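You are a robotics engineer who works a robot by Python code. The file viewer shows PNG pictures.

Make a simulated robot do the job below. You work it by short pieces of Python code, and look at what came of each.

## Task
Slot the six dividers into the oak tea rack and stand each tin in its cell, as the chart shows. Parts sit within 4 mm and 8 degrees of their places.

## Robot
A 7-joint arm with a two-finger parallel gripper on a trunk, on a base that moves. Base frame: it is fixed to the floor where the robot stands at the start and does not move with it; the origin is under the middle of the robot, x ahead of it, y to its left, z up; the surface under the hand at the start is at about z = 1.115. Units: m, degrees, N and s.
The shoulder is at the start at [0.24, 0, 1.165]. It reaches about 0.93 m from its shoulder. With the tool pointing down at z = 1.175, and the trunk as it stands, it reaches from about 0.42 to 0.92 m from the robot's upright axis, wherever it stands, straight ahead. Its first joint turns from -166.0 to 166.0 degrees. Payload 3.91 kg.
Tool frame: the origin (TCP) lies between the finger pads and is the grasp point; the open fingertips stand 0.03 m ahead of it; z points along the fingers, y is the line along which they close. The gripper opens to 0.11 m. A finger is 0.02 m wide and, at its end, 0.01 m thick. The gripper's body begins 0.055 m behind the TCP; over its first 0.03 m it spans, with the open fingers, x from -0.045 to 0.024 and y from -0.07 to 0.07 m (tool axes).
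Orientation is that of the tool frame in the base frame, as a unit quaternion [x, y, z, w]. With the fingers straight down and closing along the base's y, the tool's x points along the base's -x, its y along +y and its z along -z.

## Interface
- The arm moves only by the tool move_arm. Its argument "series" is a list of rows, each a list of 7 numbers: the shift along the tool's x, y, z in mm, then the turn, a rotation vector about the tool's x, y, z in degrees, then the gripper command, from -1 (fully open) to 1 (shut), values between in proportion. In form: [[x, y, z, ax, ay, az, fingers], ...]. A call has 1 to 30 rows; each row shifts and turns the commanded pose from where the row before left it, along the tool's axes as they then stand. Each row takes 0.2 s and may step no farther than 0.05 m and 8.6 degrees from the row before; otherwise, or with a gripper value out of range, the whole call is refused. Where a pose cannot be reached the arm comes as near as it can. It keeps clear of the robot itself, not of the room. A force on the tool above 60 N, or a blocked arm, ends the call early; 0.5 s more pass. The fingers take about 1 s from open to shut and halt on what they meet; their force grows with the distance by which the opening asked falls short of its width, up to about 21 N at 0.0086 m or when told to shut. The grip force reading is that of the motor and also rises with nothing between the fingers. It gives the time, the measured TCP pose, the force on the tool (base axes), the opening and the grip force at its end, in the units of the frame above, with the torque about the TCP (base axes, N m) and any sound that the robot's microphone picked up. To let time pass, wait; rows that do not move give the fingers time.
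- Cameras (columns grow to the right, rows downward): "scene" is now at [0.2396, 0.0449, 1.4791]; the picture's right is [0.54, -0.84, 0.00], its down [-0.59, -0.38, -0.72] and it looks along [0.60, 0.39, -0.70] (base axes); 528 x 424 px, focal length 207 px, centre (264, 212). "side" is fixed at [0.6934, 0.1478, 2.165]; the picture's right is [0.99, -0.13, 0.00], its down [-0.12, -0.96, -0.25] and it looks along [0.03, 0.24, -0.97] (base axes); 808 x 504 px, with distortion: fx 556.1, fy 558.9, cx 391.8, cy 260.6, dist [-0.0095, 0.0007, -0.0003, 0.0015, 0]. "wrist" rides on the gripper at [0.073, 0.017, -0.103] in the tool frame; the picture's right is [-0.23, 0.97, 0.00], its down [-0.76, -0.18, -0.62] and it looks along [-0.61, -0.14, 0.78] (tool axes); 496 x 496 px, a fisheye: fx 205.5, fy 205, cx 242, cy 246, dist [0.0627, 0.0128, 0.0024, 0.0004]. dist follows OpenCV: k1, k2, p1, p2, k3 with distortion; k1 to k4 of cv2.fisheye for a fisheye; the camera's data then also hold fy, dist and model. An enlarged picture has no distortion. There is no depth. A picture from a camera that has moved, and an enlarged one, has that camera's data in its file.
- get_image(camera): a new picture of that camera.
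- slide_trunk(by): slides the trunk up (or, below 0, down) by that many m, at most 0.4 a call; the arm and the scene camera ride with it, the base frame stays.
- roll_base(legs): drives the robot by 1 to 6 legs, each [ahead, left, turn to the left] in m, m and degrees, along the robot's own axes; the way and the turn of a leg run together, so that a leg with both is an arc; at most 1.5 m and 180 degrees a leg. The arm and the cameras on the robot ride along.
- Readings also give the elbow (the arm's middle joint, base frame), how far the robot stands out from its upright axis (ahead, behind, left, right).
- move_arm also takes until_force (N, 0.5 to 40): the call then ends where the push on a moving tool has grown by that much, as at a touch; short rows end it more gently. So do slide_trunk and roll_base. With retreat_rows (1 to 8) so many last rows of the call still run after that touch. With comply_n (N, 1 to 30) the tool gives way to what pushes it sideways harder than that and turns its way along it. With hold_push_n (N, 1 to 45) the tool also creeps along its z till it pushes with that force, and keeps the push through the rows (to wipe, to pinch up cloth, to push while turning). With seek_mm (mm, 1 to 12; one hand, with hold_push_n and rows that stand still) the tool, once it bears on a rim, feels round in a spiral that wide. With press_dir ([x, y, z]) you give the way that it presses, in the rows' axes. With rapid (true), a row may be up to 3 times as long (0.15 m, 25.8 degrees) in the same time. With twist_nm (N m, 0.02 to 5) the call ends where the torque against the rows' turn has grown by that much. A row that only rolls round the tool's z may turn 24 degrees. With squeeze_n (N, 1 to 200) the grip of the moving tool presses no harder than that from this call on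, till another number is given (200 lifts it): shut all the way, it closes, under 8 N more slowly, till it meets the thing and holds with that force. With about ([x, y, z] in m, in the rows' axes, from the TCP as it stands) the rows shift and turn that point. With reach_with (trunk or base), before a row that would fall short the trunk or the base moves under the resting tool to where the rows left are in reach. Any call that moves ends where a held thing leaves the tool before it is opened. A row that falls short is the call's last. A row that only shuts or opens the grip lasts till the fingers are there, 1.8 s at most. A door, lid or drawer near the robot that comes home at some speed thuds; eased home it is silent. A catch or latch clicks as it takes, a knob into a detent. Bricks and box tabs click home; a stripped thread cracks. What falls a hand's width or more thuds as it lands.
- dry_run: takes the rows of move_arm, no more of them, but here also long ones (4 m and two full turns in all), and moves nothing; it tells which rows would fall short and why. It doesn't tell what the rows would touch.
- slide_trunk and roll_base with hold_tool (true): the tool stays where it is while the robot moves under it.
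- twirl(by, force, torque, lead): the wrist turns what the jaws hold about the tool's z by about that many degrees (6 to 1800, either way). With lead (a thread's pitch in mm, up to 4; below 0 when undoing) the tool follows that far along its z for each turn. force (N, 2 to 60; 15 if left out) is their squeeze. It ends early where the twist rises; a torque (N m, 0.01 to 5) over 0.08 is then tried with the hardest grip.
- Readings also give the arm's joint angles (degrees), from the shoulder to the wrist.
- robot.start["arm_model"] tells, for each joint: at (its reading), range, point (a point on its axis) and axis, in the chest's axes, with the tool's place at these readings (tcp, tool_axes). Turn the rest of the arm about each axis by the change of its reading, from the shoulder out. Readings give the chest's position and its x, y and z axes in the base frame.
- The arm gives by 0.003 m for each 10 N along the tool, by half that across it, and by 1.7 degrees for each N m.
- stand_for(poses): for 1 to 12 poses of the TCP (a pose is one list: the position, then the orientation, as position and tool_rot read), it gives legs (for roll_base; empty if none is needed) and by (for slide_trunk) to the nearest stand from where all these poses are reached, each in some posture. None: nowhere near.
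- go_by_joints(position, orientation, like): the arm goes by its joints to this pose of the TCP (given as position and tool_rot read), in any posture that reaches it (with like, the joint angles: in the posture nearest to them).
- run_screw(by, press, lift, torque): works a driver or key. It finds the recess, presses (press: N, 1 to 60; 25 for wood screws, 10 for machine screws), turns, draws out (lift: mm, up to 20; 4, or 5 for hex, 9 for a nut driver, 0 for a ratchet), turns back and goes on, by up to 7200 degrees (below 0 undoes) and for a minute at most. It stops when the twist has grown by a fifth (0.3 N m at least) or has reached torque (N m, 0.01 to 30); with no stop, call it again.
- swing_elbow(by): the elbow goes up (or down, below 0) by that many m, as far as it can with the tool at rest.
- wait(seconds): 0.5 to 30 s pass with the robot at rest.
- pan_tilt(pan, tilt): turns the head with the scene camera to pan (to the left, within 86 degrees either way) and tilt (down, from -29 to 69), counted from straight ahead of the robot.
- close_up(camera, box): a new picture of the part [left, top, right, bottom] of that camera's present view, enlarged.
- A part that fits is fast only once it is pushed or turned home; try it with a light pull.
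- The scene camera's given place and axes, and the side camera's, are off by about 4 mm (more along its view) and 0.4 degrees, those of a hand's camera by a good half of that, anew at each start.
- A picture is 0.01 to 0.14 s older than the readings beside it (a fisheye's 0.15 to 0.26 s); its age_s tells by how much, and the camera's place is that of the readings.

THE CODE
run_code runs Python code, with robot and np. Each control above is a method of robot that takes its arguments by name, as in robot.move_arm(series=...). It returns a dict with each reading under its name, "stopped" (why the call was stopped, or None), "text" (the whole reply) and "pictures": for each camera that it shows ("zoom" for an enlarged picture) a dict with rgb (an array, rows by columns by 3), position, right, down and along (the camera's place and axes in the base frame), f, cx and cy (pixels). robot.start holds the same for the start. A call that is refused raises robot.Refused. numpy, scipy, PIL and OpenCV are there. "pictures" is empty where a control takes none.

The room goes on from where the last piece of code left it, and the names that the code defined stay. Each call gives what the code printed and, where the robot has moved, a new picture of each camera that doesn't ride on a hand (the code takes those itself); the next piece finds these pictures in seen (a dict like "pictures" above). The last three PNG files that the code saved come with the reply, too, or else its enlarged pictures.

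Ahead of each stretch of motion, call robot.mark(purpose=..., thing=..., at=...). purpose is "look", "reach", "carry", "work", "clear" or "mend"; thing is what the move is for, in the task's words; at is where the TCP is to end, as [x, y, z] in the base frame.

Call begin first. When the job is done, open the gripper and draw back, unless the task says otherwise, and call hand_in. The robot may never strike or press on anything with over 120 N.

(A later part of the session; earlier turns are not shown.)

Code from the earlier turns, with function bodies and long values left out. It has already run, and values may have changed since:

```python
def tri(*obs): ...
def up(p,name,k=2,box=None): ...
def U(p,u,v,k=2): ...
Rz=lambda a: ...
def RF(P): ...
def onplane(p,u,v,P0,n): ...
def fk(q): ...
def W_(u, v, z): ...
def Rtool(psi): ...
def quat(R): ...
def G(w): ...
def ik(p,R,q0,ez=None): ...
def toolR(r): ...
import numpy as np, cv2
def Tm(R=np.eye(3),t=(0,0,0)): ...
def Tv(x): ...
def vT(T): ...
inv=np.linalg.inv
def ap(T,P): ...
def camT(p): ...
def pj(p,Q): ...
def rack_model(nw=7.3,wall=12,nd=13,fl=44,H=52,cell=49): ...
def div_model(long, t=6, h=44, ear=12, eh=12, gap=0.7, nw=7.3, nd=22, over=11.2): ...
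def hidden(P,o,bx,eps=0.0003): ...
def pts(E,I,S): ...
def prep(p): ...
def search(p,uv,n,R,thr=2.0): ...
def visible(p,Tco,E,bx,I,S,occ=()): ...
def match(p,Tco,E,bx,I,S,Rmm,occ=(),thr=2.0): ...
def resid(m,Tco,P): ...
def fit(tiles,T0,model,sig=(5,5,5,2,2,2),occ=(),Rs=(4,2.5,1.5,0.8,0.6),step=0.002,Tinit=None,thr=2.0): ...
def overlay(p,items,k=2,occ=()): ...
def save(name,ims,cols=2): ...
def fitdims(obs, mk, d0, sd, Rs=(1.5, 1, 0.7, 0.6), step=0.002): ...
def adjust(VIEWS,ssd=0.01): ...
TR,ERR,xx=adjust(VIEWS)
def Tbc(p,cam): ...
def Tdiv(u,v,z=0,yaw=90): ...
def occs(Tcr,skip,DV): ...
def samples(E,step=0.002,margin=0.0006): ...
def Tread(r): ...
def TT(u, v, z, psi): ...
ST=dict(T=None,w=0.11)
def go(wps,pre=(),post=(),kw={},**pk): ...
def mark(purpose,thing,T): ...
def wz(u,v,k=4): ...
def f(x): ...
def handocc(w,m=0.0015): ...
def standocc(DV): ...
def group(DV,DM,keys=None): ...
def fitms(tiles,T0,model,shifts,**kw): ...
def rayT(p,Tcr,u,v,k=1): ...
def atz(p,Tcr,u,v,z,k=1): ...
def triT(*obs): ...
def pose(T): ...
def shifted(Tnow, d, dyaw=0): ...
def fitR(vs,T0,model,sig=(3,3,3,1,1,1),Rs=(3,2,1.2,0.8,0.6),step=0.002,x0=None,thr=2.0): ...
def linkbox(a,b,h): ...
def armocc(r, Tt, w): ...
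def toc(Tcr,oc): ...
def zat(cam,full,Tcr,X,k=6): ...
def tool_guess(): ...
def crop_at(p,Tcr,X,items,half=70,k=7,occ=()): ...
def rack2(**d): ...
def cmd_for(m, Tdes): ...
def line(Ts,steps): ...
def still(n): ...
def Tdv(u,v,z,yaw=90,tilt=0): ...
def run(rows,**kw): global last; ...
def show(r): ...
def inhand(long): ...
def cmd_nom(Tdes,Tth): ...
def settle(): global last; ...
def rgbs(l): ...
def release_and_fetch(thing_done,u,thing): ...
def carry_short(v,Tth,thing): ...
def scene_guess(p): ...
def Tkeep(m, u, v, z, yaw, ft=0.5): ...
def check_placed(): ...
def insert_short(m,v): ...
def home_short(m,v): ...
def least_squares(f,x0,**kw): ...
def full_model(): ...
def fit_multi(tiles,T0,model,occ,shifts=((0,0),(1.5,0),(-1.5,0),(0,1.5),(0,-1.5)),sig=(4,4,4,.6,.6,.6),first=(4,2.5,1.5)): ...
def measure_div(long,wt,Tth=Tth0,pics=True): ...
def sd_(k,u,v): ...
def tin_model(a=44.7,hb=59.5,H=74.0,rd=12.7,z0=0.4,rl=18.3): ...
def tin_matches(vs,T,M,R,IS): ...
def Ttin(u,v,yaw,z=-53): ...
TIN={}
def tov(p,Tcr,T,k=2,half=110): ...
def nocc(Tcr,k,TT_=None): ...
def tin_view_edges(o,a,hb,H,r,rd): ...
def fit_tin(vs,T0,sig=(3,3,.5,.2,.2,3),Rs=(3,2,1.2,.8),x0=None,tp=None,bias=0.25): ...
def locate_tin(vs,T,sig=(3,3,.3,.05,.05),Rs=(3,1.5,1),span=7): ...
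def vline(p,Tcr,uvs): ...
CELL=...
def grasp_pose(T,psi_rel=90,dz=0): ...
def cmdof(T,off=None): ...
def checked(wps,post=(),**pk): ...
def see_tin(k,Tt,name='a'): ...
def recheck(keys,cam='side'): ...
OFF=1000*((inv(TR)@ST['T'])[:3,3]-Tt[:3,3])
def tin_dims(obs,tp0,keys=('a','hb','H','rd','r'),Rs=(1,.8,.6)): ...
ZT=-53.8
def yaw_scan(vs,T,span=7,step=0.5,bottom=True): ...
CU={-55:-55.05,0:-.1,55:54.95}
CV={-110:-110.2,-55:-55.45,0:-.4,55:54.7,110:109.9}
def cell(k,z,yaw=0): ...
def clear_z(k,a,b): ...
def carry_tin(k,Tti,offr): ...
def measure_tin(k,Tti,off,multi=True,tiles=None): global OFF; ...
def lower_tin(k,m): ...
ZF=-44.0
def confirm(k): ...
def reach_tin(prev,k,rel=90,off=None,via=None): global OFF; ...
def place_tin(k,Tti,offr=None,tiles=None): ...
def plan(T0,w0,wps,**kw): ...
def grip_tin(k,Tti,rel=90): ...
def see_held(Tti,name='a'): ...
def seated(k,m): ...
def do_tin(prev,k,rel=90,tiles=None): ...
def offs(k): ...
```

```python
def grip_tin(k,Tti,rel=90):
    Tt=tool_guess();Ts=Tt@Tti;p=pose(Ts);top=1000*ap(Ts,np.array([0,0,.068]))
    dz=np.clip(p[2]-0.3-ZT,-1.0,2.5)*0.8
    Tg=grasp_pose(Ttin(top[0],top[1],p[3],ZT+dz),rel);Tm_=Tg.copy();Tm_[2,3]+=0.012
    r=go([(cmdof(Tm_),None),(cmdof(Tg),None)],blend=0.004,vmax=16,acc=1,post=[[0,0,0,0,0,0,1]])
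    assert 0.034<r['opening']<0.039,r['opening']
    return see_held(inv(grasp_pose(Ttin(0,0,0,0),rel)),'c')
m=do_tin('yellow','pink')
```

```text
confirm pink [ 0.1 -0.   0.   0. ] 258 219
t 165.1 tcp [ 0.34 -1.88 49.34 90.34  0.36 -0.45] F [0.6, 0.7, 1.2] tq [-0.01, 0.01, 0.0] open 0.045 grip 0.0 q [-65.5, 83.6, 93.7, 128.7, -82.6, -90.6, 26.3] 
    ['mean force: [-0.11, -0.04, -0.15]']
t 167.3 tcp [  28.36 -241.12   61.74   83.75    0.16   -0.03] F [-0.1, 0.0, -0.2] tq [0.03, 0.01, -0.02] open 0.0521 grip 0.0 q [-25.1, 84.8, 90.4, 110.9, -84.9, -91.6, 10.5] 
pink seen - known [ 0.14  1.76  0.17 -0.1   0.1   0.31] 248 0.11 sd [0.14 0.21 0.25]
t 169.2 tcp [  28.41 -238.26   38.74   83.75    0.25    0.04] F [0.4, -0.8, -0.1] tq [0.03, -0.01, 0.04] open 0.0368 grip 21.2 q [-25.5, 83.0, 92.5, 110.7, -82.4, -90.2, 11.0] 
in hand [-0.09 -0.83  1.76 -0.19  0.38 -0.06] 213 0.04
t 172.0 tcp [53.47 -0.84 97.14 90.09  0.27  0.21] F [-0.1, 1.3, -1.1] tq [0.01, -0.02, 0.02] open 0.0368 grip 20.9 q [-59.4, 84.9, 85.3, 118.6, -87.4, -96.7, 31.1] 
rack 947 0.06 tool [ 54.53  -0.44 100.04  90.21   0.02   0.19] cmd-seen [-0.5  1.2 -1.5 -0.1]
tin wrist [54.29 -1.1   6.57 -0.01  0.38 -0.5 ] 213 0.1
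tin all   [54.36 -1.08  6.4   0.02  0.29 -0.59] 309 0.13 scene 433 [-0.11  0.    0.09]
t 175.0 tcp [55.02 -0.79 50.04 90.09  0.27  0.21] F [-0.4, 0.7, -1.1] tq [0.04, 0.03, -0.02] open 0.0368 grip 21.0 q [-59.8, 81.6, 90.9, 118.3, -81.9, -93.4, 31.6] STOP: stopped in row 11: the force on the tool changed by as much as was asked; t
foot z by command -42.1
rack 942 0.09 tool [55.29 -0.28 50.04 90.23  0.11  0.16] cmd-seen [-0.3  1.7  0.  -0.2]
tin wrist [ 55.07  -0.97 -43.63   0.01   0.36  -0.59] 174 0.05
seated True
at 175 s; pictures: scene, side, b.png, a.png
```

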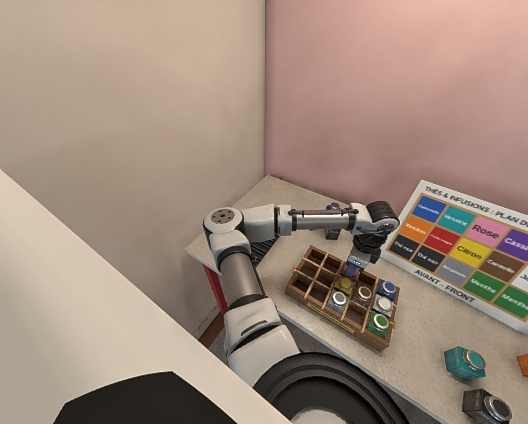

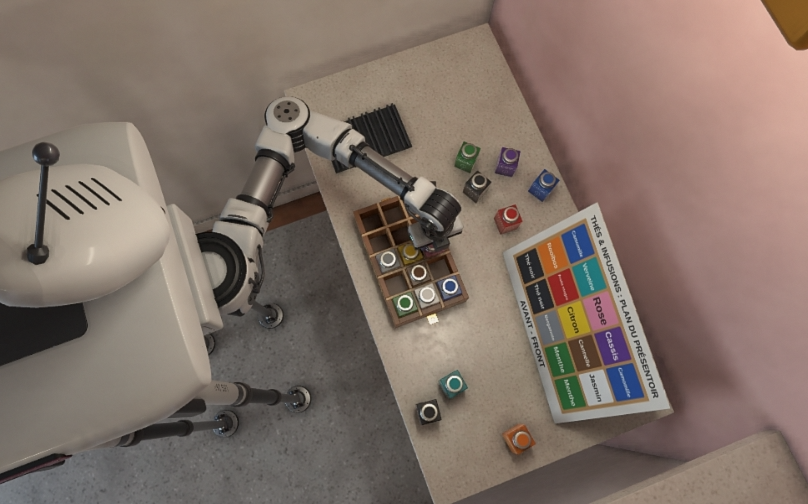

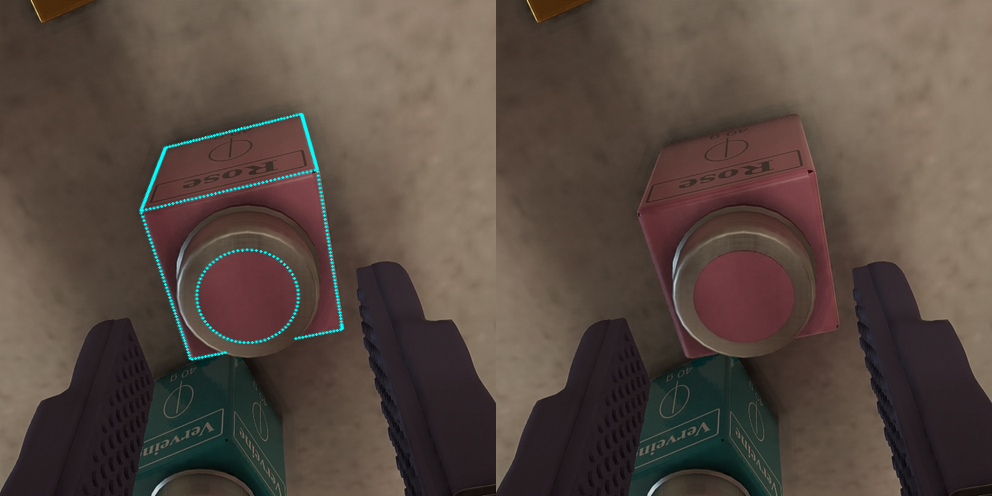

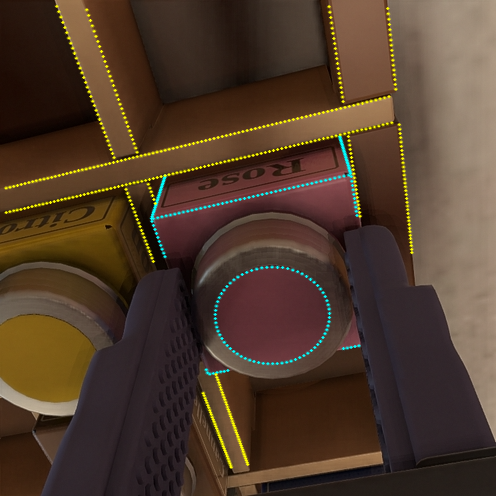

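```python
m=do_tin('pink','teal')
```

```text
confirm teal [-0.   0.2 -0.   0.1] 258 224
t 175.7 tcp [53.87 -0.42 50.84 89.93  0.27  0.21] F [0.4, -0.4, 0.6] tq [-0.01, 0.04, -0.02] open 0.0446 grip 0.2 q [-59.8, 81.7, 90.7, 118.3, -82.0, -93.5, 31.6] 
    ['mean force: [-0.01, -0.24, -0.35]']
t 178.3 tcp [ -15.72 -319.96   64.54   98.3     0.08   -0.08] F [-0.9, -0.2, 0.1] tq [-0.02, -0.02, 0.01] open 0.0515 grip 0.0 q [-12.9, 82.7, 87.8, 108.5, -83.6, -94.4, -13.5] 
teal seen - known [-3.01  2.3  -3.54 -0.2   0.35  0.02] 247 0.03 sd [0.14 0.19 0.2 ]
t 180.2 tcp [ -17.65 -317.67   42.74   98.3     0.08   -0.08] F [1.0, 0.3, -0.7] tq [-0.02, 0.0, 0.02] open 0.0363 grip 21.0 q [-13.6, 80.9, 90.5, 108.9, -81.1, -92.4, -13.5] 
in hand [-0.   -0.58 -0.87  0.17  0.15 -0.09] 215 0.03
t 183.6 tcp [ 52.69  52.54 102.14  90.25   0.21  -0.27] F [0.1, -0.4, -0.8] tq [-0.02, 0.0, 0.01] open 0.0363 grip 21.5 q [-66.5, 87.2, 86.0, 117.8, -89.4, -94.6, 38.6] 
rack 885 0.07 tool [ 53.87  53.15 105.08  90.31  -0.13  -0.43] cmd-seen [ 0.5  3.3 -3.9 -0.2]
tin wrist [53.84 52.07 10.03  0.46  0.13  0.15] 214 0.04
tin all   [53.62 51.8   9.77  0.28  0.27  0.24] 324 0.07 scene 507 [ 0.02  0.   -0.01]
t 186.6 tcp [56.16 56.86 52.24 89.77  0.23 -0.11] F [0.2, 0.1, -0.9] tq [0.0, 0.01, -0.02] open 0.0363 grip 21.2 q [-67.0, 83.1, 91.3, 117.1, -83.2, -91.7, 40.2] STOP: stopped in row 11: the force on the tool changed by as much as was asked; t
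foot z by command -39.2
rack 807 0.07 tool [55.98 56.48 51.68 89.86 -0.07 -0.35] cmd-seen [-0.   3.1  0.6 -0.1]
tin wrist [ 55.94  55.5  -43.4   -0.09   0.16   0.07] 170 0.02
seated True
at 187 s; pictures: scene, side, b.png, a.png
```

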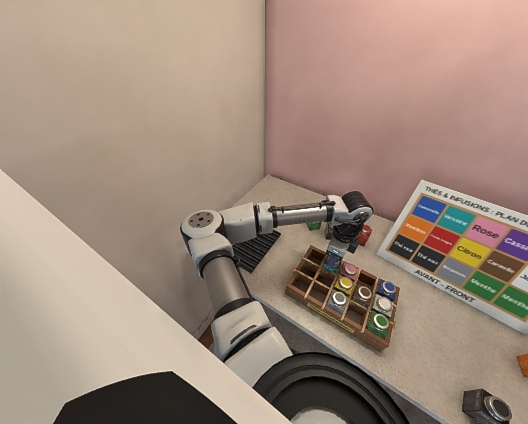

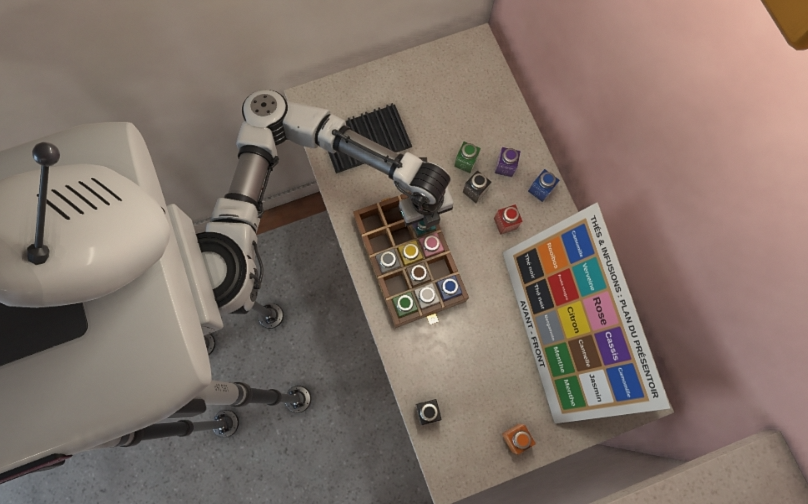

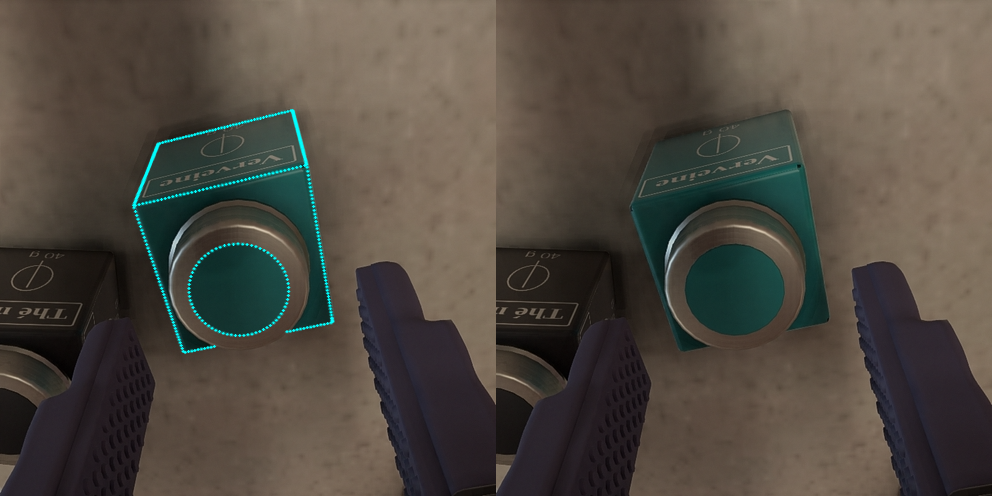

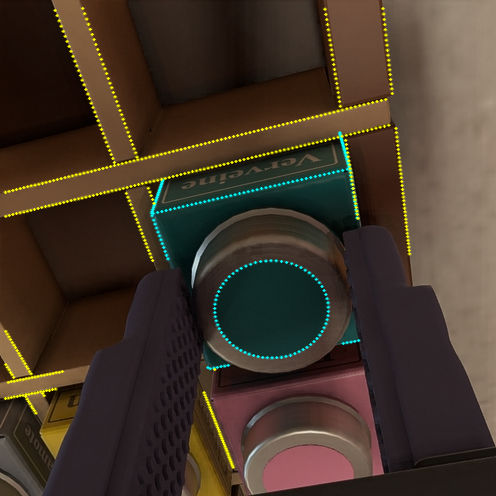

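```python
def offr_(k): return np.array([-0.3+.005*CELL[k][0],0.8+.004*CELL[k][1],-1.0])
def rezero(k):
    d=(offr_(k)-OFF)/1000;ST['T'][:3,3]+=TR[:3,:3]@d;OFF[:]=offr_(k)
rezero('teal')
def do_tin(prev,k,rel=90,tiles=None):
    assert confirm(k),'tin not confirmed'
    Tti,i=reach_tin(prev,k,rel,offs(k))
    d=pose(tool_guess()@Tti)-pose(TIN[k]);assert i['n']>150 and i['med']<.15 and np.abs(d[:2]).max()<6,'tin not where expected'
    Tti,i=grip_tin(k,Tti,rel)
    m,zz=place_tin(k,Tti,offr=list(offr_(k)+[0,0.5,-1]),tiles=tiles)
    assert seated(k,m),'not seated'
    rezero(k);return m
m=do_tin('teal','black2')
```

```text
confirm black2 [ 0. -0. -0. -0.] 258 224
t 187.4 tcp [55.53 57.22 52.94 89.77  0.23 -0.11] F [0.3, -0.7, 1.1] tq [0.01, -0.01, 0.0] open 0.0442 grip 0.0 q [-67.0, 83.1, 91.2, 117.1, -83.4, -91.8, 40.2] 
    ['mean force: [0.45, 0.24, -0.6]']
t 190.6 tcp [ -89.83 -354.11   65.84   83.75    0.      0.  ] F [-0.4, 0.1, 0.3] tq [-0.03, -0.01, -0.03] open 0.052 grip 0.0 q [-6.3, 84.3, 89.9, 114.2, -84.7, -92.5, -11.6] 
black2 seen - known [-2.68 -1.62 -3.45 -0.53  0.31  0.28] 248 0.03 sd [0.14 0.2  0.2 ]
t 192.7 tcp [ -94.72 -356.15   39.94   83.18    0.23   -0.12] F [0.3, -0.3, 0.0] tq [-0.03, 0.0, 0.0] open 0.0361 grip 20.7 q [-6.0, 82.5, 92.1, 113.9, -82.0, -91.1, -11.2] 
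in hand [-0.06  0.53 -1.44 -0.18  0.18 -0.22] 217 0.03
t 196.4 tcp [-55.43  54.38 103.04  90.25   0.29   0.38] F [-0.2, 0.5, 0.4] tq [0.0, 0.03, -0.01] open 0.0361 grip 21.0 q [-79.3, 89.1, 86.8, 138.2, -91.3, -92.9, 31.0] 
rack 839 0.1 tool [-55.16  54.84 104.03  90.32   0.03   0.18] cmd-seen [-0.7  0.5 -3.3 -0.1]
tin wrist [-55.4   56.36   8.57   0.23   0.34  -0.41] 217 0.03
tin all   [-55.22  55.09   7.97   0.43   0.14   0.3 ] 307 0.06 scene 348 [ 0.1  -0.07 -0.26]
t 199.4 tcp [-56.89  55.13  52.84  89.77   0.2    0.3 ] F [1.1, -0.3, -0.2] tq [-0.01, 0.0, -0.02] open 0.0361 grip 21.5 q [-79.5, 85.5, 95.0, 137.8, -82.9, -90.2, 31.8] STOP: stopped in row 11: the force on the tool changed by as much as was asked; t
foot z by command -39.9
rack 661 0.07 tool [-54.71  54.44  52.49  89.87   0.11   0.01] cmd-seen [-0.9  0.6  0.4 -0.1]
tin wrist [-54.55  54.87 -43.02  -0.14   0.05   0.39] 175 0.02
seated True
at 199 s; pictures: scene, side, b.png, a.png
```

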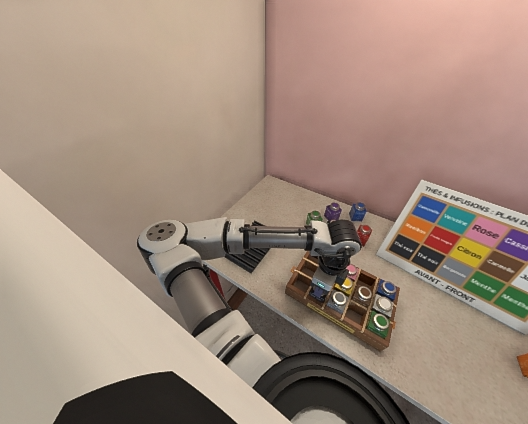

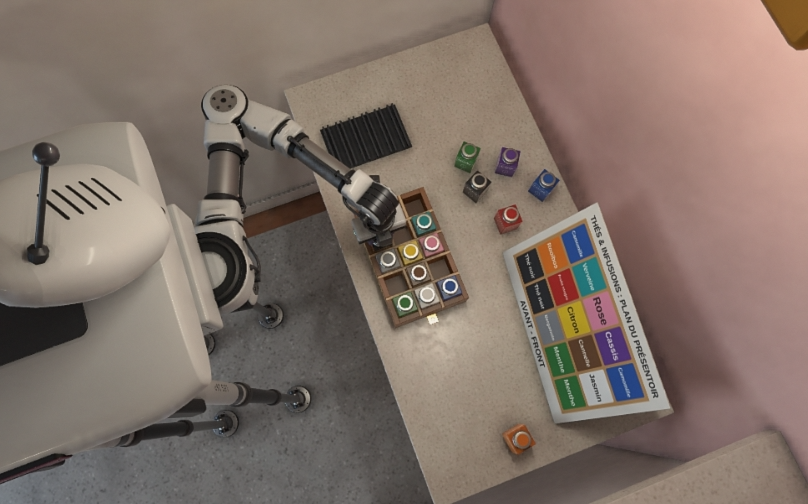

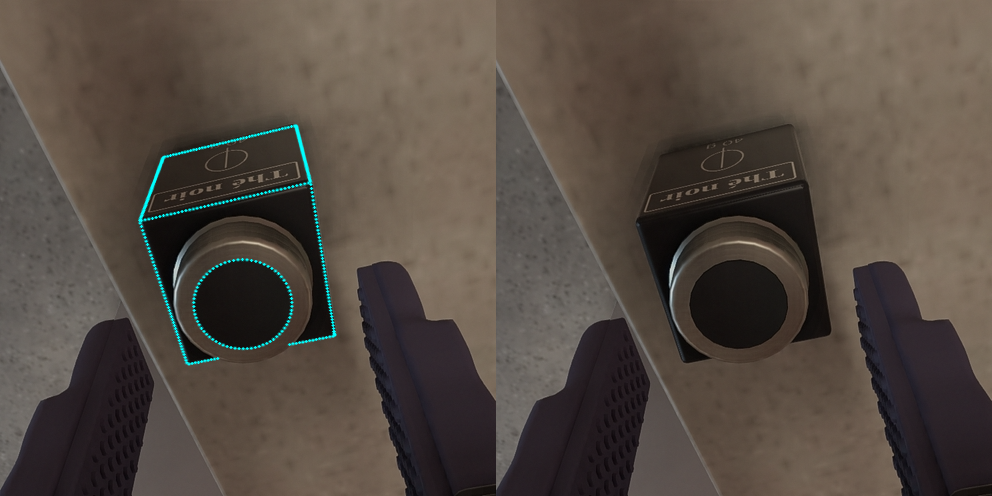

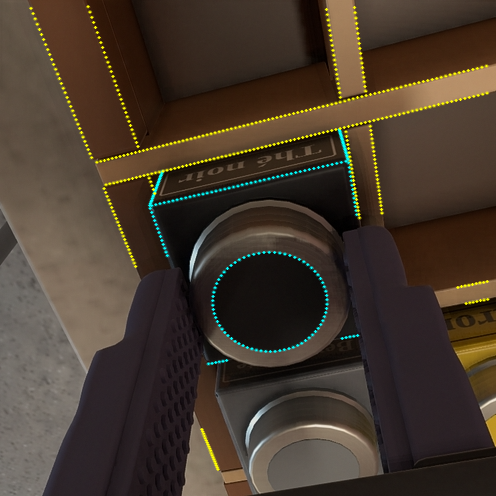

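```python
m=do_tin('black2','red')
```

```text
confirm red [-0.  -0.1  0.  -0. ] 253 217
t 200.1 tcp [-56.    55.02  53.64  89.77   0.2    0.3 ] F [0.5, -0.7, -0.1] tq [0.02, 0.0, -0.01] open 0.0442 grip 0.0 q [-79.5, 85.6, 94.8, 137.8, -83.1, -90.3, 31.8] 
    ['mean force: [0.25, -0.22, -0.13]']
t 202.9 tcp [258.74   1.33  63.04  88.3   -0.16   0.02] F [-0.4, -0.2, 0.2] tq [-0.01, 0.0, 0.02] open 0.0522 grip 0.0 q [-34.7, 86.5, 88.9, 68.5, -86.4, -89.9, 58.0] 
red seen - known [ 1.19  0.67 -1.13 -0.42  0.08 -0.05] 247 0.03 sd [0.14 0.19 0.2 ]
t 204.8 tcp [259.94   2.08  39.84  88.3   -0.16   0.02] F [-0.2, -0.2, 0.6] tq [0.03, 0.02, 0.01] open 0.0363 grip 20.6 q [-34.4, 85.3, 90.7, 67.6, -85.9, -87.6, 58.5] 
in hand [ 0.16 -0.49  0.01  0.08  0.01 -0.08] 214 0.03
t 207.6 tcp [ -0.49  56.13 100.74  90.34   0.05  -0.25] F [1.3, -0.3, -0.1] tq [-0.04, 0.0, 0.03] open 0.0363 grip 21.0 q [-73.2, 88.1, 86.7, 127.9, -90.7, -93.6, 34.9] 
rack 756 0.08 tool [ -0.04  55.5  103.79  90.3   -0.28  -0.37] cmd-seen [-0.5  1.4 -4.5 -0.2]
tin wrist [-0.11 54.55  9.67  0.2   0.12  0.26] 214 0.03
tin all   [-0.24 54.16  9.45  0.44  0.19  0.46] 307 0.05 scene 467 [ 0.1   0.06 -0.3 ]
t 210.6 tcp [-0.42 56.01 50.84 89.93 -0.04 -0.32] F [0.1, -0.1, -0.6] tq [0.0, -0.01, -0.01] open 0.0363 grip 21.4 q [-73.5, 84.2, 93.1, 127.7, -83.6, -90.9, 35.9] STOP: stopped in row 11: the force on the tool changed by as much as was asked; t
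foot z by command -39.0
rack 696 0.06 tool [ 0.04 55.98 50.96 89.95 -0.1  -0.42] cmd-seen [-0.2  1.7 -0.1 -0.3]
tin wrist [  0.15  54.85 -43.23   0.1    0.02   0.3 ] 171 0.03
seated True
at 211 s; pictures: scene, side, b.png, a.png
```

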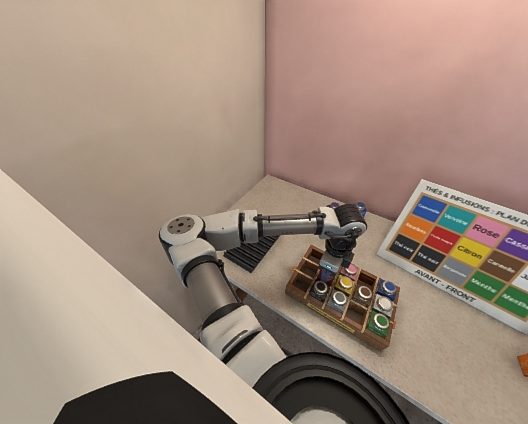

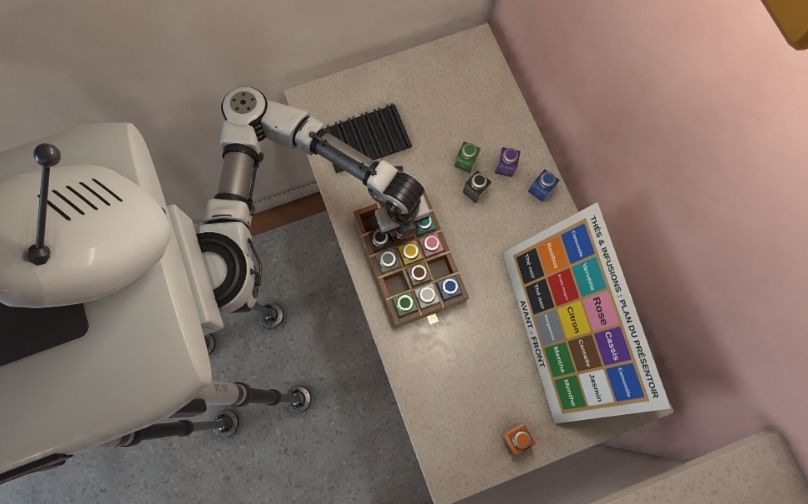

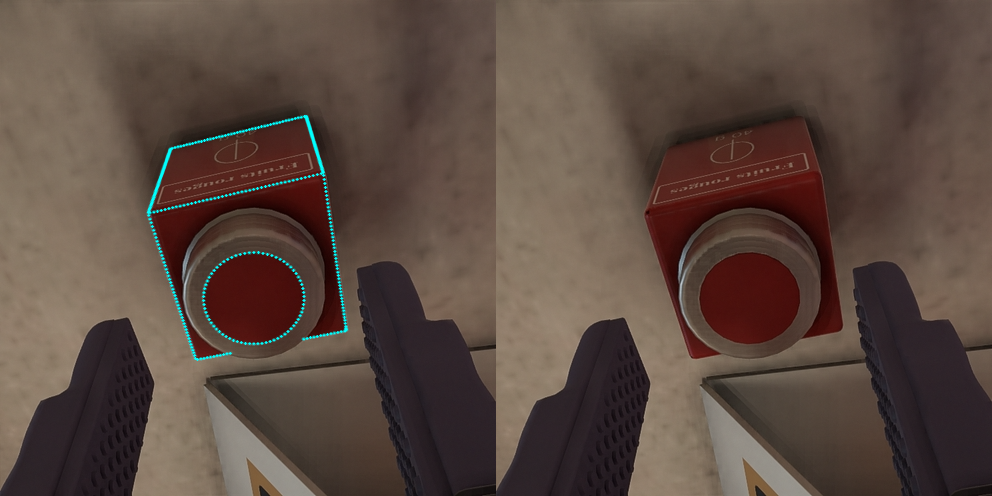

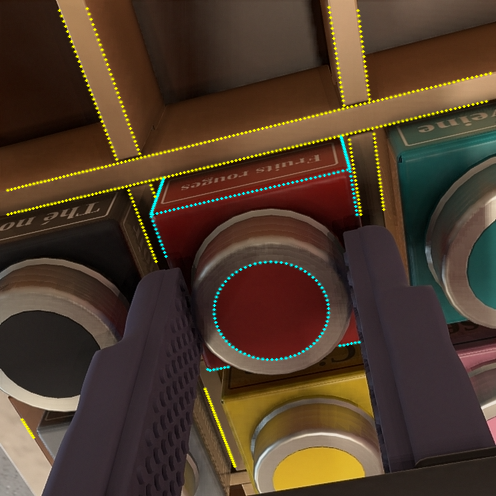

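```python
m=do_tin('red','orange')
```

```text
confirm orange [0.2 0.1 0.  0. ] 258 209
t 212.0 tcp [ 0.12 56.09 52.64 89.93 -0.04 -0.32] F [-0.3, -1.0, -0.4] tq [0.02, 0.05, -0.01] open 0.0445 grip 0.1 q [-73.5, 84.3, 92.8, 127.7, -83.9, -91.0, 35.9] 
    ['mean force: [-0.03, -0.13, -0.15]']
t 215.6 tcp [  76.74 -477.63   65.44   97.79   -0.24    0.09] F [-1.1, -0.8, -0.5] tq [0.01, -0.02, -0.03] open 0.0526 grip 0.0 q [15.7, 86.6, 88.4, 61.2, -86.6, -89.9, 5.3] 
orange seen - known [-0.01 -2.13 -2.89  0.08 -0.27  0.04] 248 0.05 sd [0.14 0.2  0.2 ]
t 217.7 tcp [  76.43 -481.15   41.34   98.3    -0.25   -0.07] F [-0.8, 0.2, -0.2] tq [-0.01, -0.03, 0.02] open 0.0367 grip 21.3 q [16.1, 84.6, 88.9, 60.5, -85.0, -88.3, 5.0] 
in hand [ 0.02 -0.46 -0.71  0.12  0.18 -0.41] 215 0.04
t 222.1 tcp [ -2.22 112.91 100.94  90.66   0.22  -0.27] F [-0.3, -0.2, -1.4] tq [0.0, 0.01, -0.02] open 0.0367 grip 21.2 q [-80.4, 88.1, 86.7, 125.9, -90.4, -93.4, 43.8] 
rack 651 0.11 tool [ -1.48 111.39 106.15  90.81   0.06  -0.22] cmd-seen [ 0.7  0.9 -6.1 -0.4]
tin wrist [ -1.28 110.65  11.28   0.46   0.05   0.13] 215 0.04
tin all   [ -1.44 110.41  11.09   0.46   0.15   0.23] 307 0.07 scene 270 [ 0.31  0.06 -0.5 ]
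t 225.1 tcp [ -0.99 109.85  52.44  90.25   0.21  -0.27] F [-0.4, -0.2, 0.1] tq [0.02, 0.02, 0.0] open 0.0367 grip 20.7 q [-80.3, 84.8, 93.1, 125.4, -83.9, -90.2, 44.5] STOP: stopped in row 11: the force on the tool changed by as much as was asked; t
foot z by command -36.5
rack 574 0.11 tool [  0.54 110.1   52.57  90.36   0.16  -0.14] cmd-seen [ 0.1  1.8 -0.1 -0.4]
tin wrist [  0.66 109.38 -42.4   -0.14   0.13   0.04] 175 0.03
seated True
at 225 s; pictures: scene, side, b.png, a.png
```

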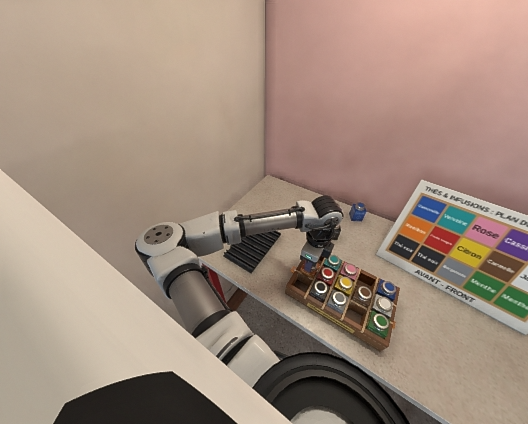

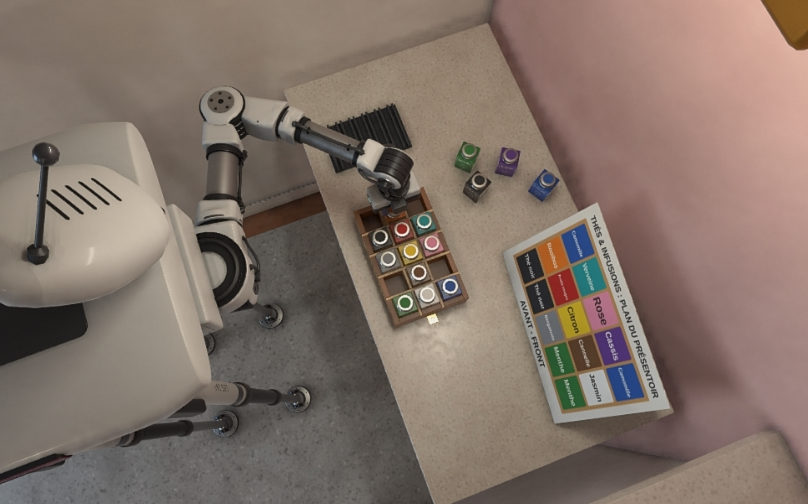

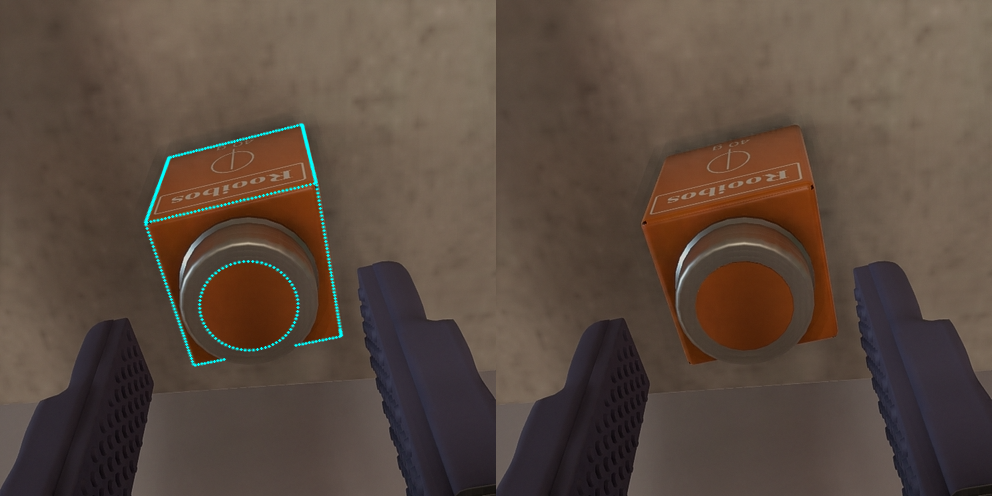

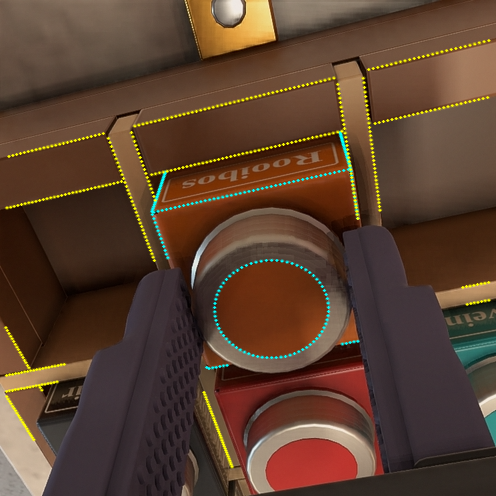

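```python
def place_tin(k,Tti,offr=None,tiles=None):
    r=carry_tin(k,Tti,offr);assert not r['stopped'] and 0.034<r['opening']<0.039
    m=measure_tin(k,Tti,offr,tiles=tiles);p=pose(m['Td'])
    assert abs(p[0]-CELL[k][0])<4 and abs(p[1]-CELL[k][1])<4 and 3<p[2]<14,p
    zz=lower_tin(k,m);return m,zz
m=do_tin('orange','black1')
```

```text
confirm black1 [-0.1  0.1  0.  -0. ] 245 215
t 226.2 tcp [ -0.35 110.83  51.34  90.25   0.23  -0.11] F [-0.2, 0.0, 0.1] tq [-0.03, 0.0, 0.0] open 0.0442 grip 0.0 q [-80.3, 84.7, 93.3, 125.3, -83.8, -90.1, 44.5] 
    ['mean force: [0.04, 0.03, -0.13]']
t 228.5 tcp [221.17 107.36  61.74 117.57  -0.14  -0.18] F [0.1, 0.9, 0.2] tq [-0.02, -0.04, -0.02] open 0.0525 grip 0.0 q [-49.3, 86.4, 89.4, 77.1, -86.5, -89.7, 34.6] 
black1 seen - known [ 0.7   0.29  0.59 -0.14  0.05 -0.34] 247 0.03 sd [0.14 0.19 0.19]
t 230.6 tcp [221.65 106.32  39.14 117.57  -0.14  -0.18] F [0.1, 0.7, -0.1] tq [0.03, 0.0, 0.02] open 0.0367 grip 20.6 q [-49.1, 84.4, 90.3, 76.5, -84.7, -88.3, 34.9] 
in hand [ 0.14  0.19  1.01  0.26  0.04 -0.31] 214 0.03
t 233.7 tcp [-56.08 111.83 100.14  90.5   -0.07  -0.64] F [-0.2, -0.8, 0.1] tq [-0.04, -0.01, -0.02] open 0.0367 grip 21.5 q [-87.5, 85.2, 86.0, 135.0, -89.9, -95.8, 42.2] 
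rack 648 0.12 tool [-54.19 110.44 100.22  90.51  -0.52  -0.69] cmd-seen [-1.6  1.4 -1.9 -0.2]
tin wrist [-55.04 109.44   7.05   0.21   0.68   0.55] 215 0.03
tin all   [-55.47 108.47   6.51   0.25   0.94   1.05] 313 0.08 scene 220 [ 0.49  0.1  -0.97]
t 236.6 tcp [-56.73 113.01  51.24  90.5    0.02  -0.57] F [-0.2, -1.3, -1.0] tq [-0.06, 0.0, -0.04] open 0.0367 grip 20.6 q [-88.5, 82.6, 93.6, 134.7, -82.6, -92.2, 43.4] STOP: stopped in row 11: the force on the tool changed by as much as was asked; t
foot z by command -40.5
rack 501 0.13 tool [-55.4  112.24  51.46  90.49  -0.2   -0.52] cmd-seen [ 0.5  1.4 -0.2 -0.4]
tin wrist [-55.79 110.44 -41.83   0.21   0.39   1.24] 171 0.02
seated True
at 237 s; pictures: scene, side, b.png, a.png
```

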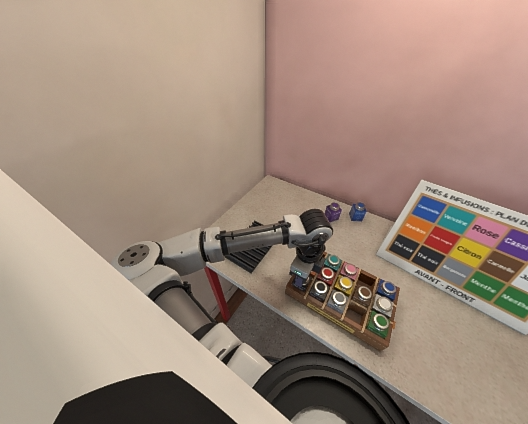

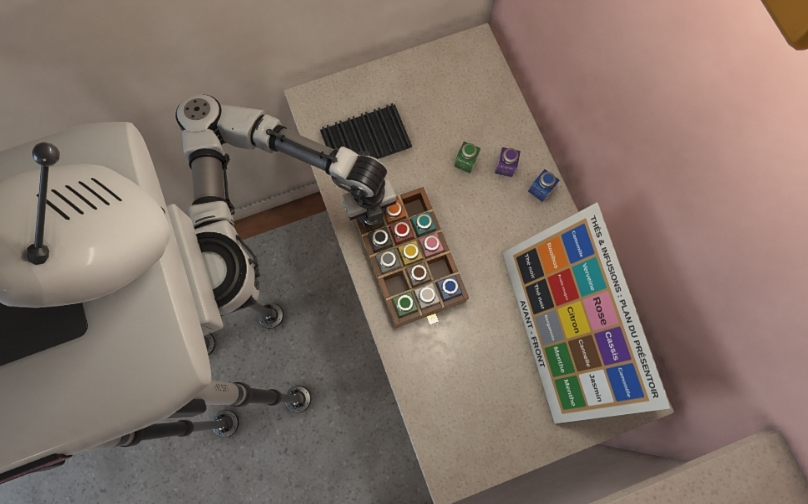

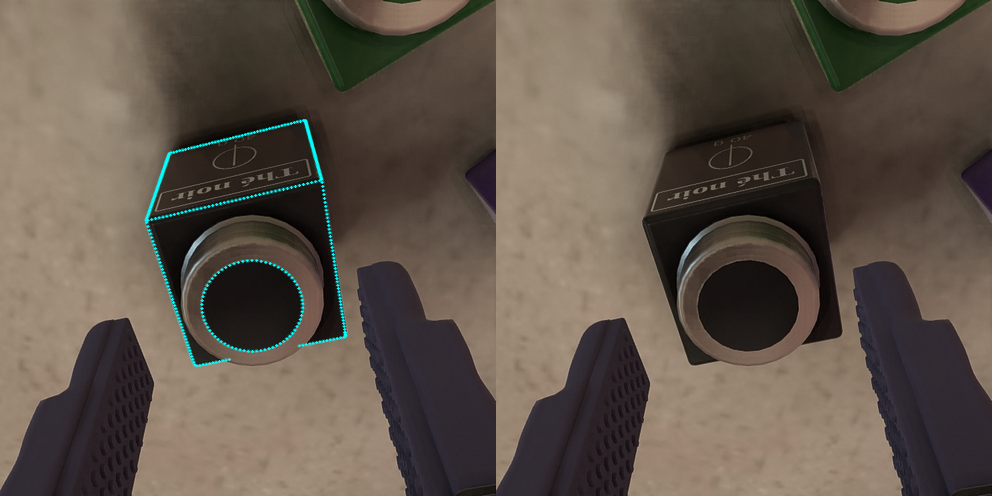

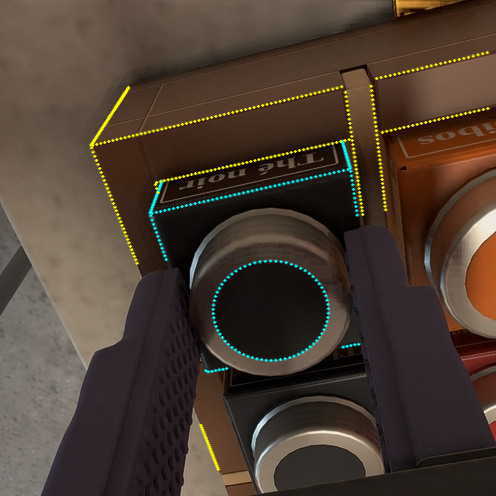

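```python
m=do_tin('black1','green1',tiles=[(140,110),(300,95),(345,200),(130,215),(215,70)])
```

```text
confirm green1 [-0.1  0.1  0.   0.1] 245 196
t 237.3 tcp [-56.26 112.8   52.14  90.34  -0.09  -0.81] F [-0.5, -0.1, -0.3] tq [-0.02, 0.0, 0.05] open 0.0449 grip 0.0 q [-88.5, 82.6, 93.5, 134.7, -82.8, -92.3, 43.4] 
    ['mean force: [0.27, -0.77, -0.75]']
t 239.8 tcp [229.94 187.98  63.04  45.26  -0.17   0.19] F [0.2, -0.5, 0.2] tq [-0.01, -0.03, 0.03] open 0.052 grip 0.1 q [-51.7, 86.2, 88.4, 68.0, -85.8, -90.2, 118.5] 
green1 seen - known [ 0.83  0.32 -1.22 -0.46 -0.42  0.09] 248 0.02 sd [0.14 0.2  0.2 ]
t 241.7 tcp [230.59 191.21  38.84  44.85  -0.11  -0.03] F [-0.2, -0.7, 1.0] tq [0.02, -0.03, 0.01] open 0.0366 grip 21.1 q [-51.7, 84.0, 89.0, 67.6, -84.2, -88.7, 119.4] 
in hand [ 0.42  0.62  1.14  0.12 -0.2   0.07] 215 0.03
t 245.1 tcp [-54.66 -54.04 100.24  90.18  -0.18  -0.14] F [0.3, 0.1, -0.8] tq [-0.03, 0.01, -0.01] open 0.0366 grip 20.6 q [-60.1, 90.4, 87.8, 137.9, -92.1, -91.1, 12.0] 
Traceback (most recent call last):
  File "code80", line 4, in place_tin
    m=measure_tin(k,Tti,offr,tiles=tiles);p=pose(m['Td'])
  File "code66", line 51, in measure_tin
    wt=[wz(*q,3.2) for q in (tiles or WT)];g=wz(236,208,3.5)
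        ~~^^^^^^^^
  File "code19", line 2, in wz
    def wz(u,v,k=4): return zc('wrist',u,v,None,k=k)
                            ~~^^^^^^^^^^^^^^^^^^^^^^
  File "code6", line 5, in zc
    r=robot.close_up(camera=cam,box=[int(round(u-w/2)),int(round(v-h/2)),int(round(u+w/2)),int(round(v+h/2))])
Refused: -8 is not a number from 0 to 496
at 245 s; pictures: scene, side, b.png
```

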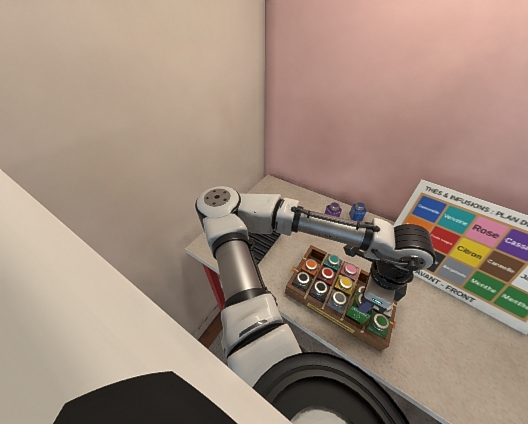

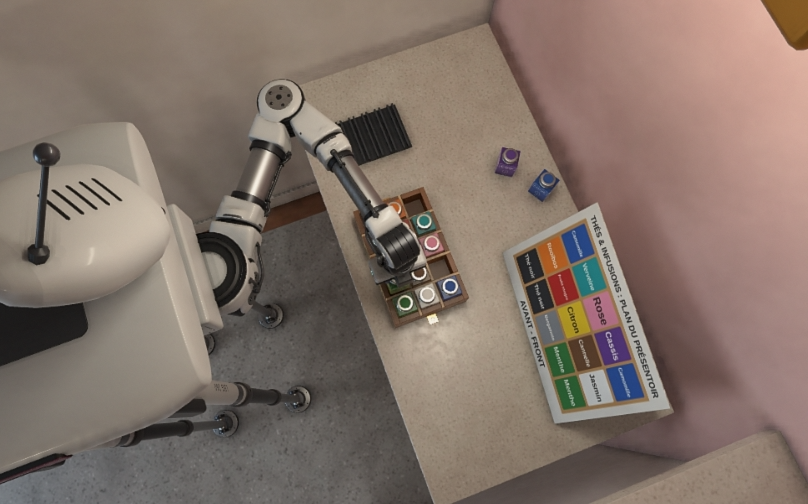

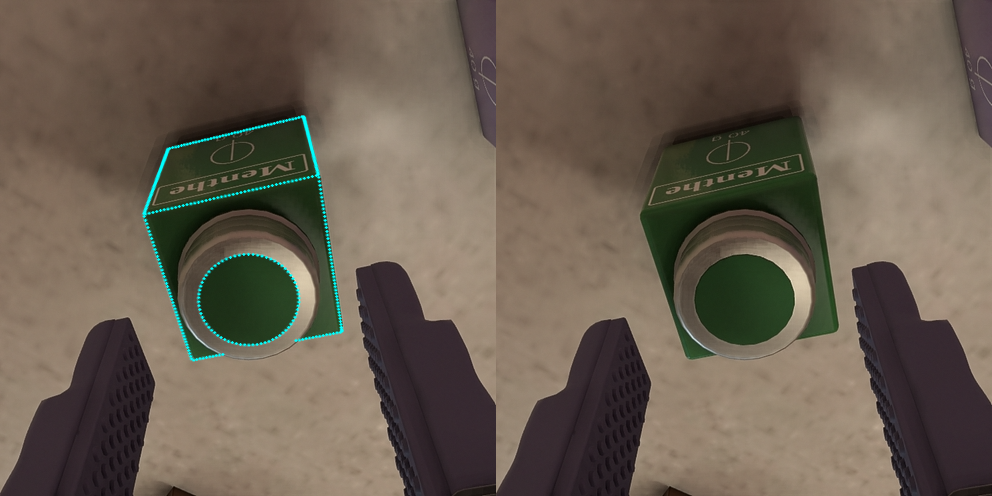

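```python
k='green1';OFF=offr_(k)+[0,0.5,-1]
Tti,i=see_held(inv(grasp_pose(Ttin(0,0,0,0),90)))
m=measure_tin(k,Tti,OFF,tiles=[(140,110),(300,95),(345,200),(130,215),(215,100)])
```

```text
in hand [-0.1   0.8   1.29  0.22  0.22 -0.08] 215 0.03
rack 597 0.07 tool [-52.31 -53.98 104.86  90.32  -0.74  -0.24] cmd-seen [-3.4 -0.8 -6.7 -0.4]
tin wrist [-53.59 -53.57  11.85   0.26   0.94   0.01] 215 0.03
tin all   [-53.66 -53.63  11.77   0.2    0.99   0.02] 297 0.06 scene 226 [-0.13  0.12  0.23]
at 245 s; pictures: a.png
```

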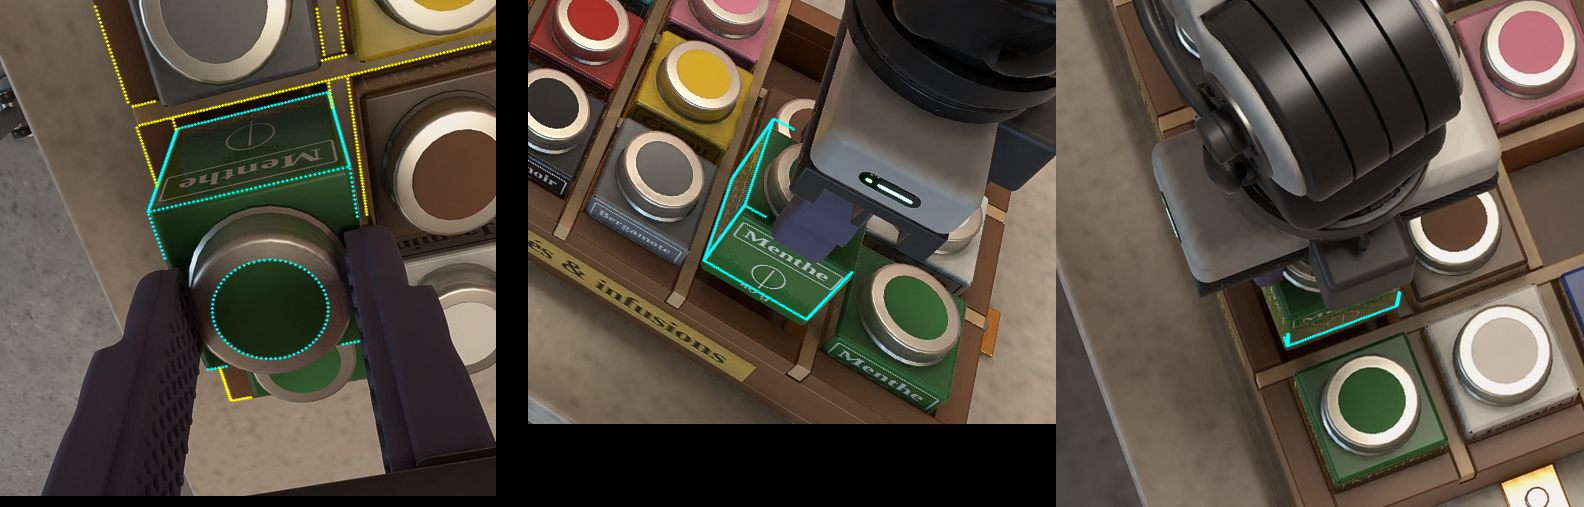

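```python
settle()
m=measure_tin(k,Tti,offr_(k),tiles=[(140,110),(300,95),(345,200),(130,215),(215,100)])
```

```text
t 245.6 tcp [-54.35 -54.01 100.04  90.18  -0.18  -0.14] F [0.6, -0.2, -1.4] tq [-0.05, 0.03, 0.03] open 0.0366 grip 21.1 q [-60.1, 90.4, 87.9, 137.9, -92.1, -91.1, 12.1] 
    ['mean force: [0.11, 0.2, -0.29]']
rack 599 0.07 tool [-52.58 -53.86 100.37  90.24  -0.6   -0.21] cmd-seen [-3.1 -0.9 -2.2 -0.3]
tin wrist [-53.69 -53.43   7.38   0.12   0.85   0.01] 215 0.03
tin all   [-53.86 -53.92   6.94   0.03   0.93   0.18] 320 0.06 scene 227 [-0.15  0.11  0.13]
at 246 s; pictures: scene, side, a.png
```

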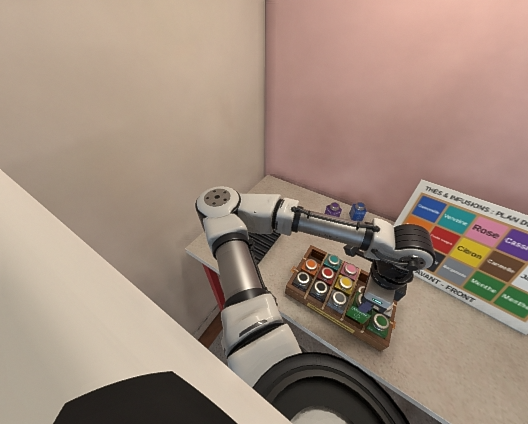

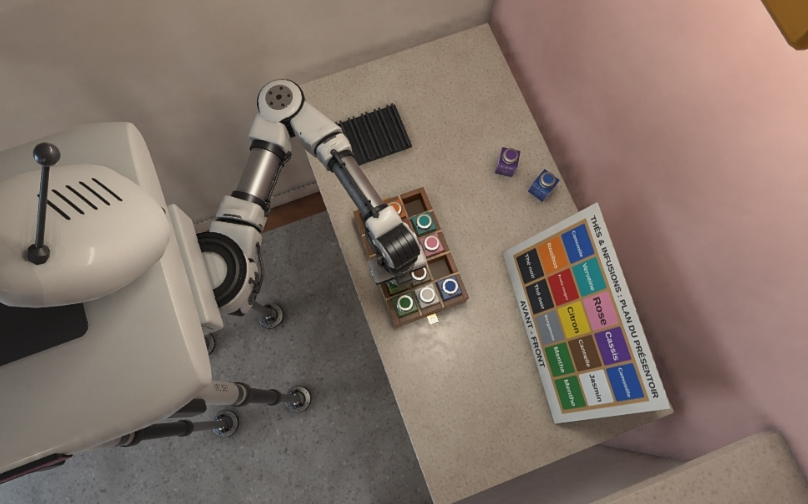

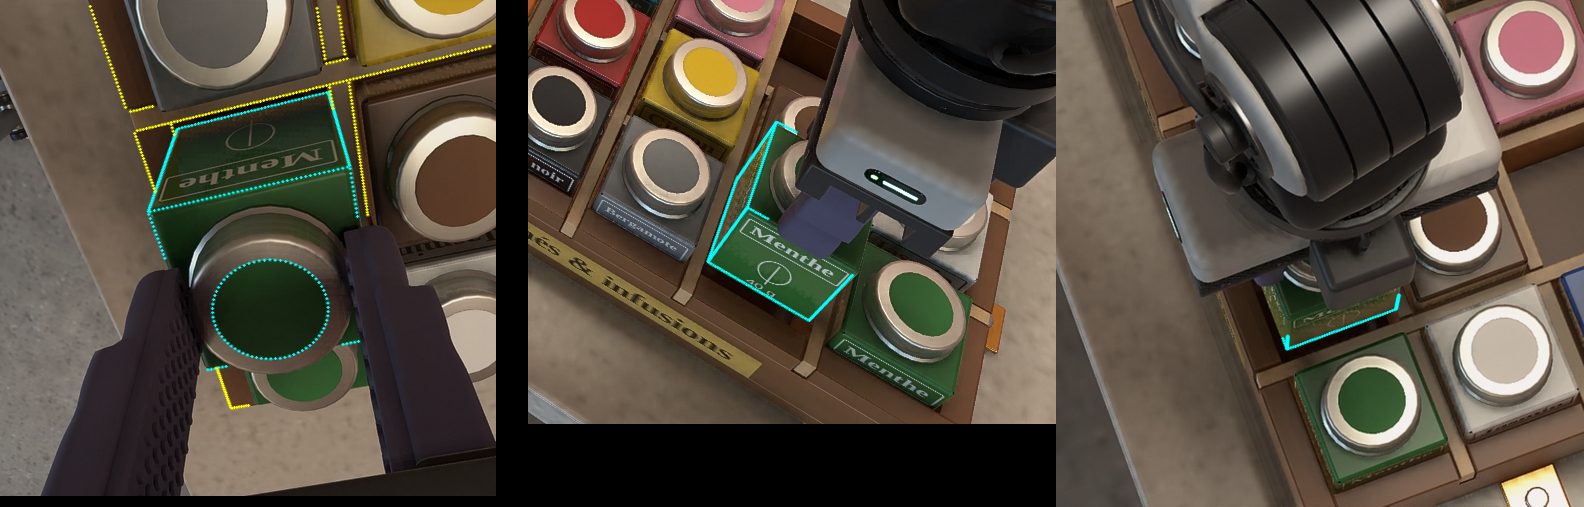

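```python
def lower_tin(k,m,ft=0.5):
    p=pose(m['Td']);u,v=CU[CELL[k][0]],CV[CELL[k][1]];yw=90*round(p[3]/90)
    return run(line([cmd_for(m,Tkeep(m,u,v,z,yw,ft)) for z in(p[2]-3,-1,ZF-3)],[1,1,9]),until_force=4)
lower_tin(k,m);assert seated(k,m);rezero(k)
```

```text
t 248.5 tcp [-56.95 -56.79  48.94  90.09   0.46  -0.22] F [-0.1, 0.8, -0.7] tq [0.04, 0.05, -0.03] open 0.0367 grip 21.0 q [-60.1, 87.2, 96.3, 138.3, -83.1, -87.6, 11.4] STOP: stopped in row 11: the force on the tool changed by as much as was asked; t
rack 450 0.11 tool [-55.63 -55.91  49.62  90.37   0.54  -0.57] cmd-seen [-1.7 -0.5 -0.7 -0.5]
tin wrist [-54.94 -56.35 -43.42   0.45  -0.23   0.51] 176 0.02
seated True
at 249 s; pictures: scene, side, a.png
```

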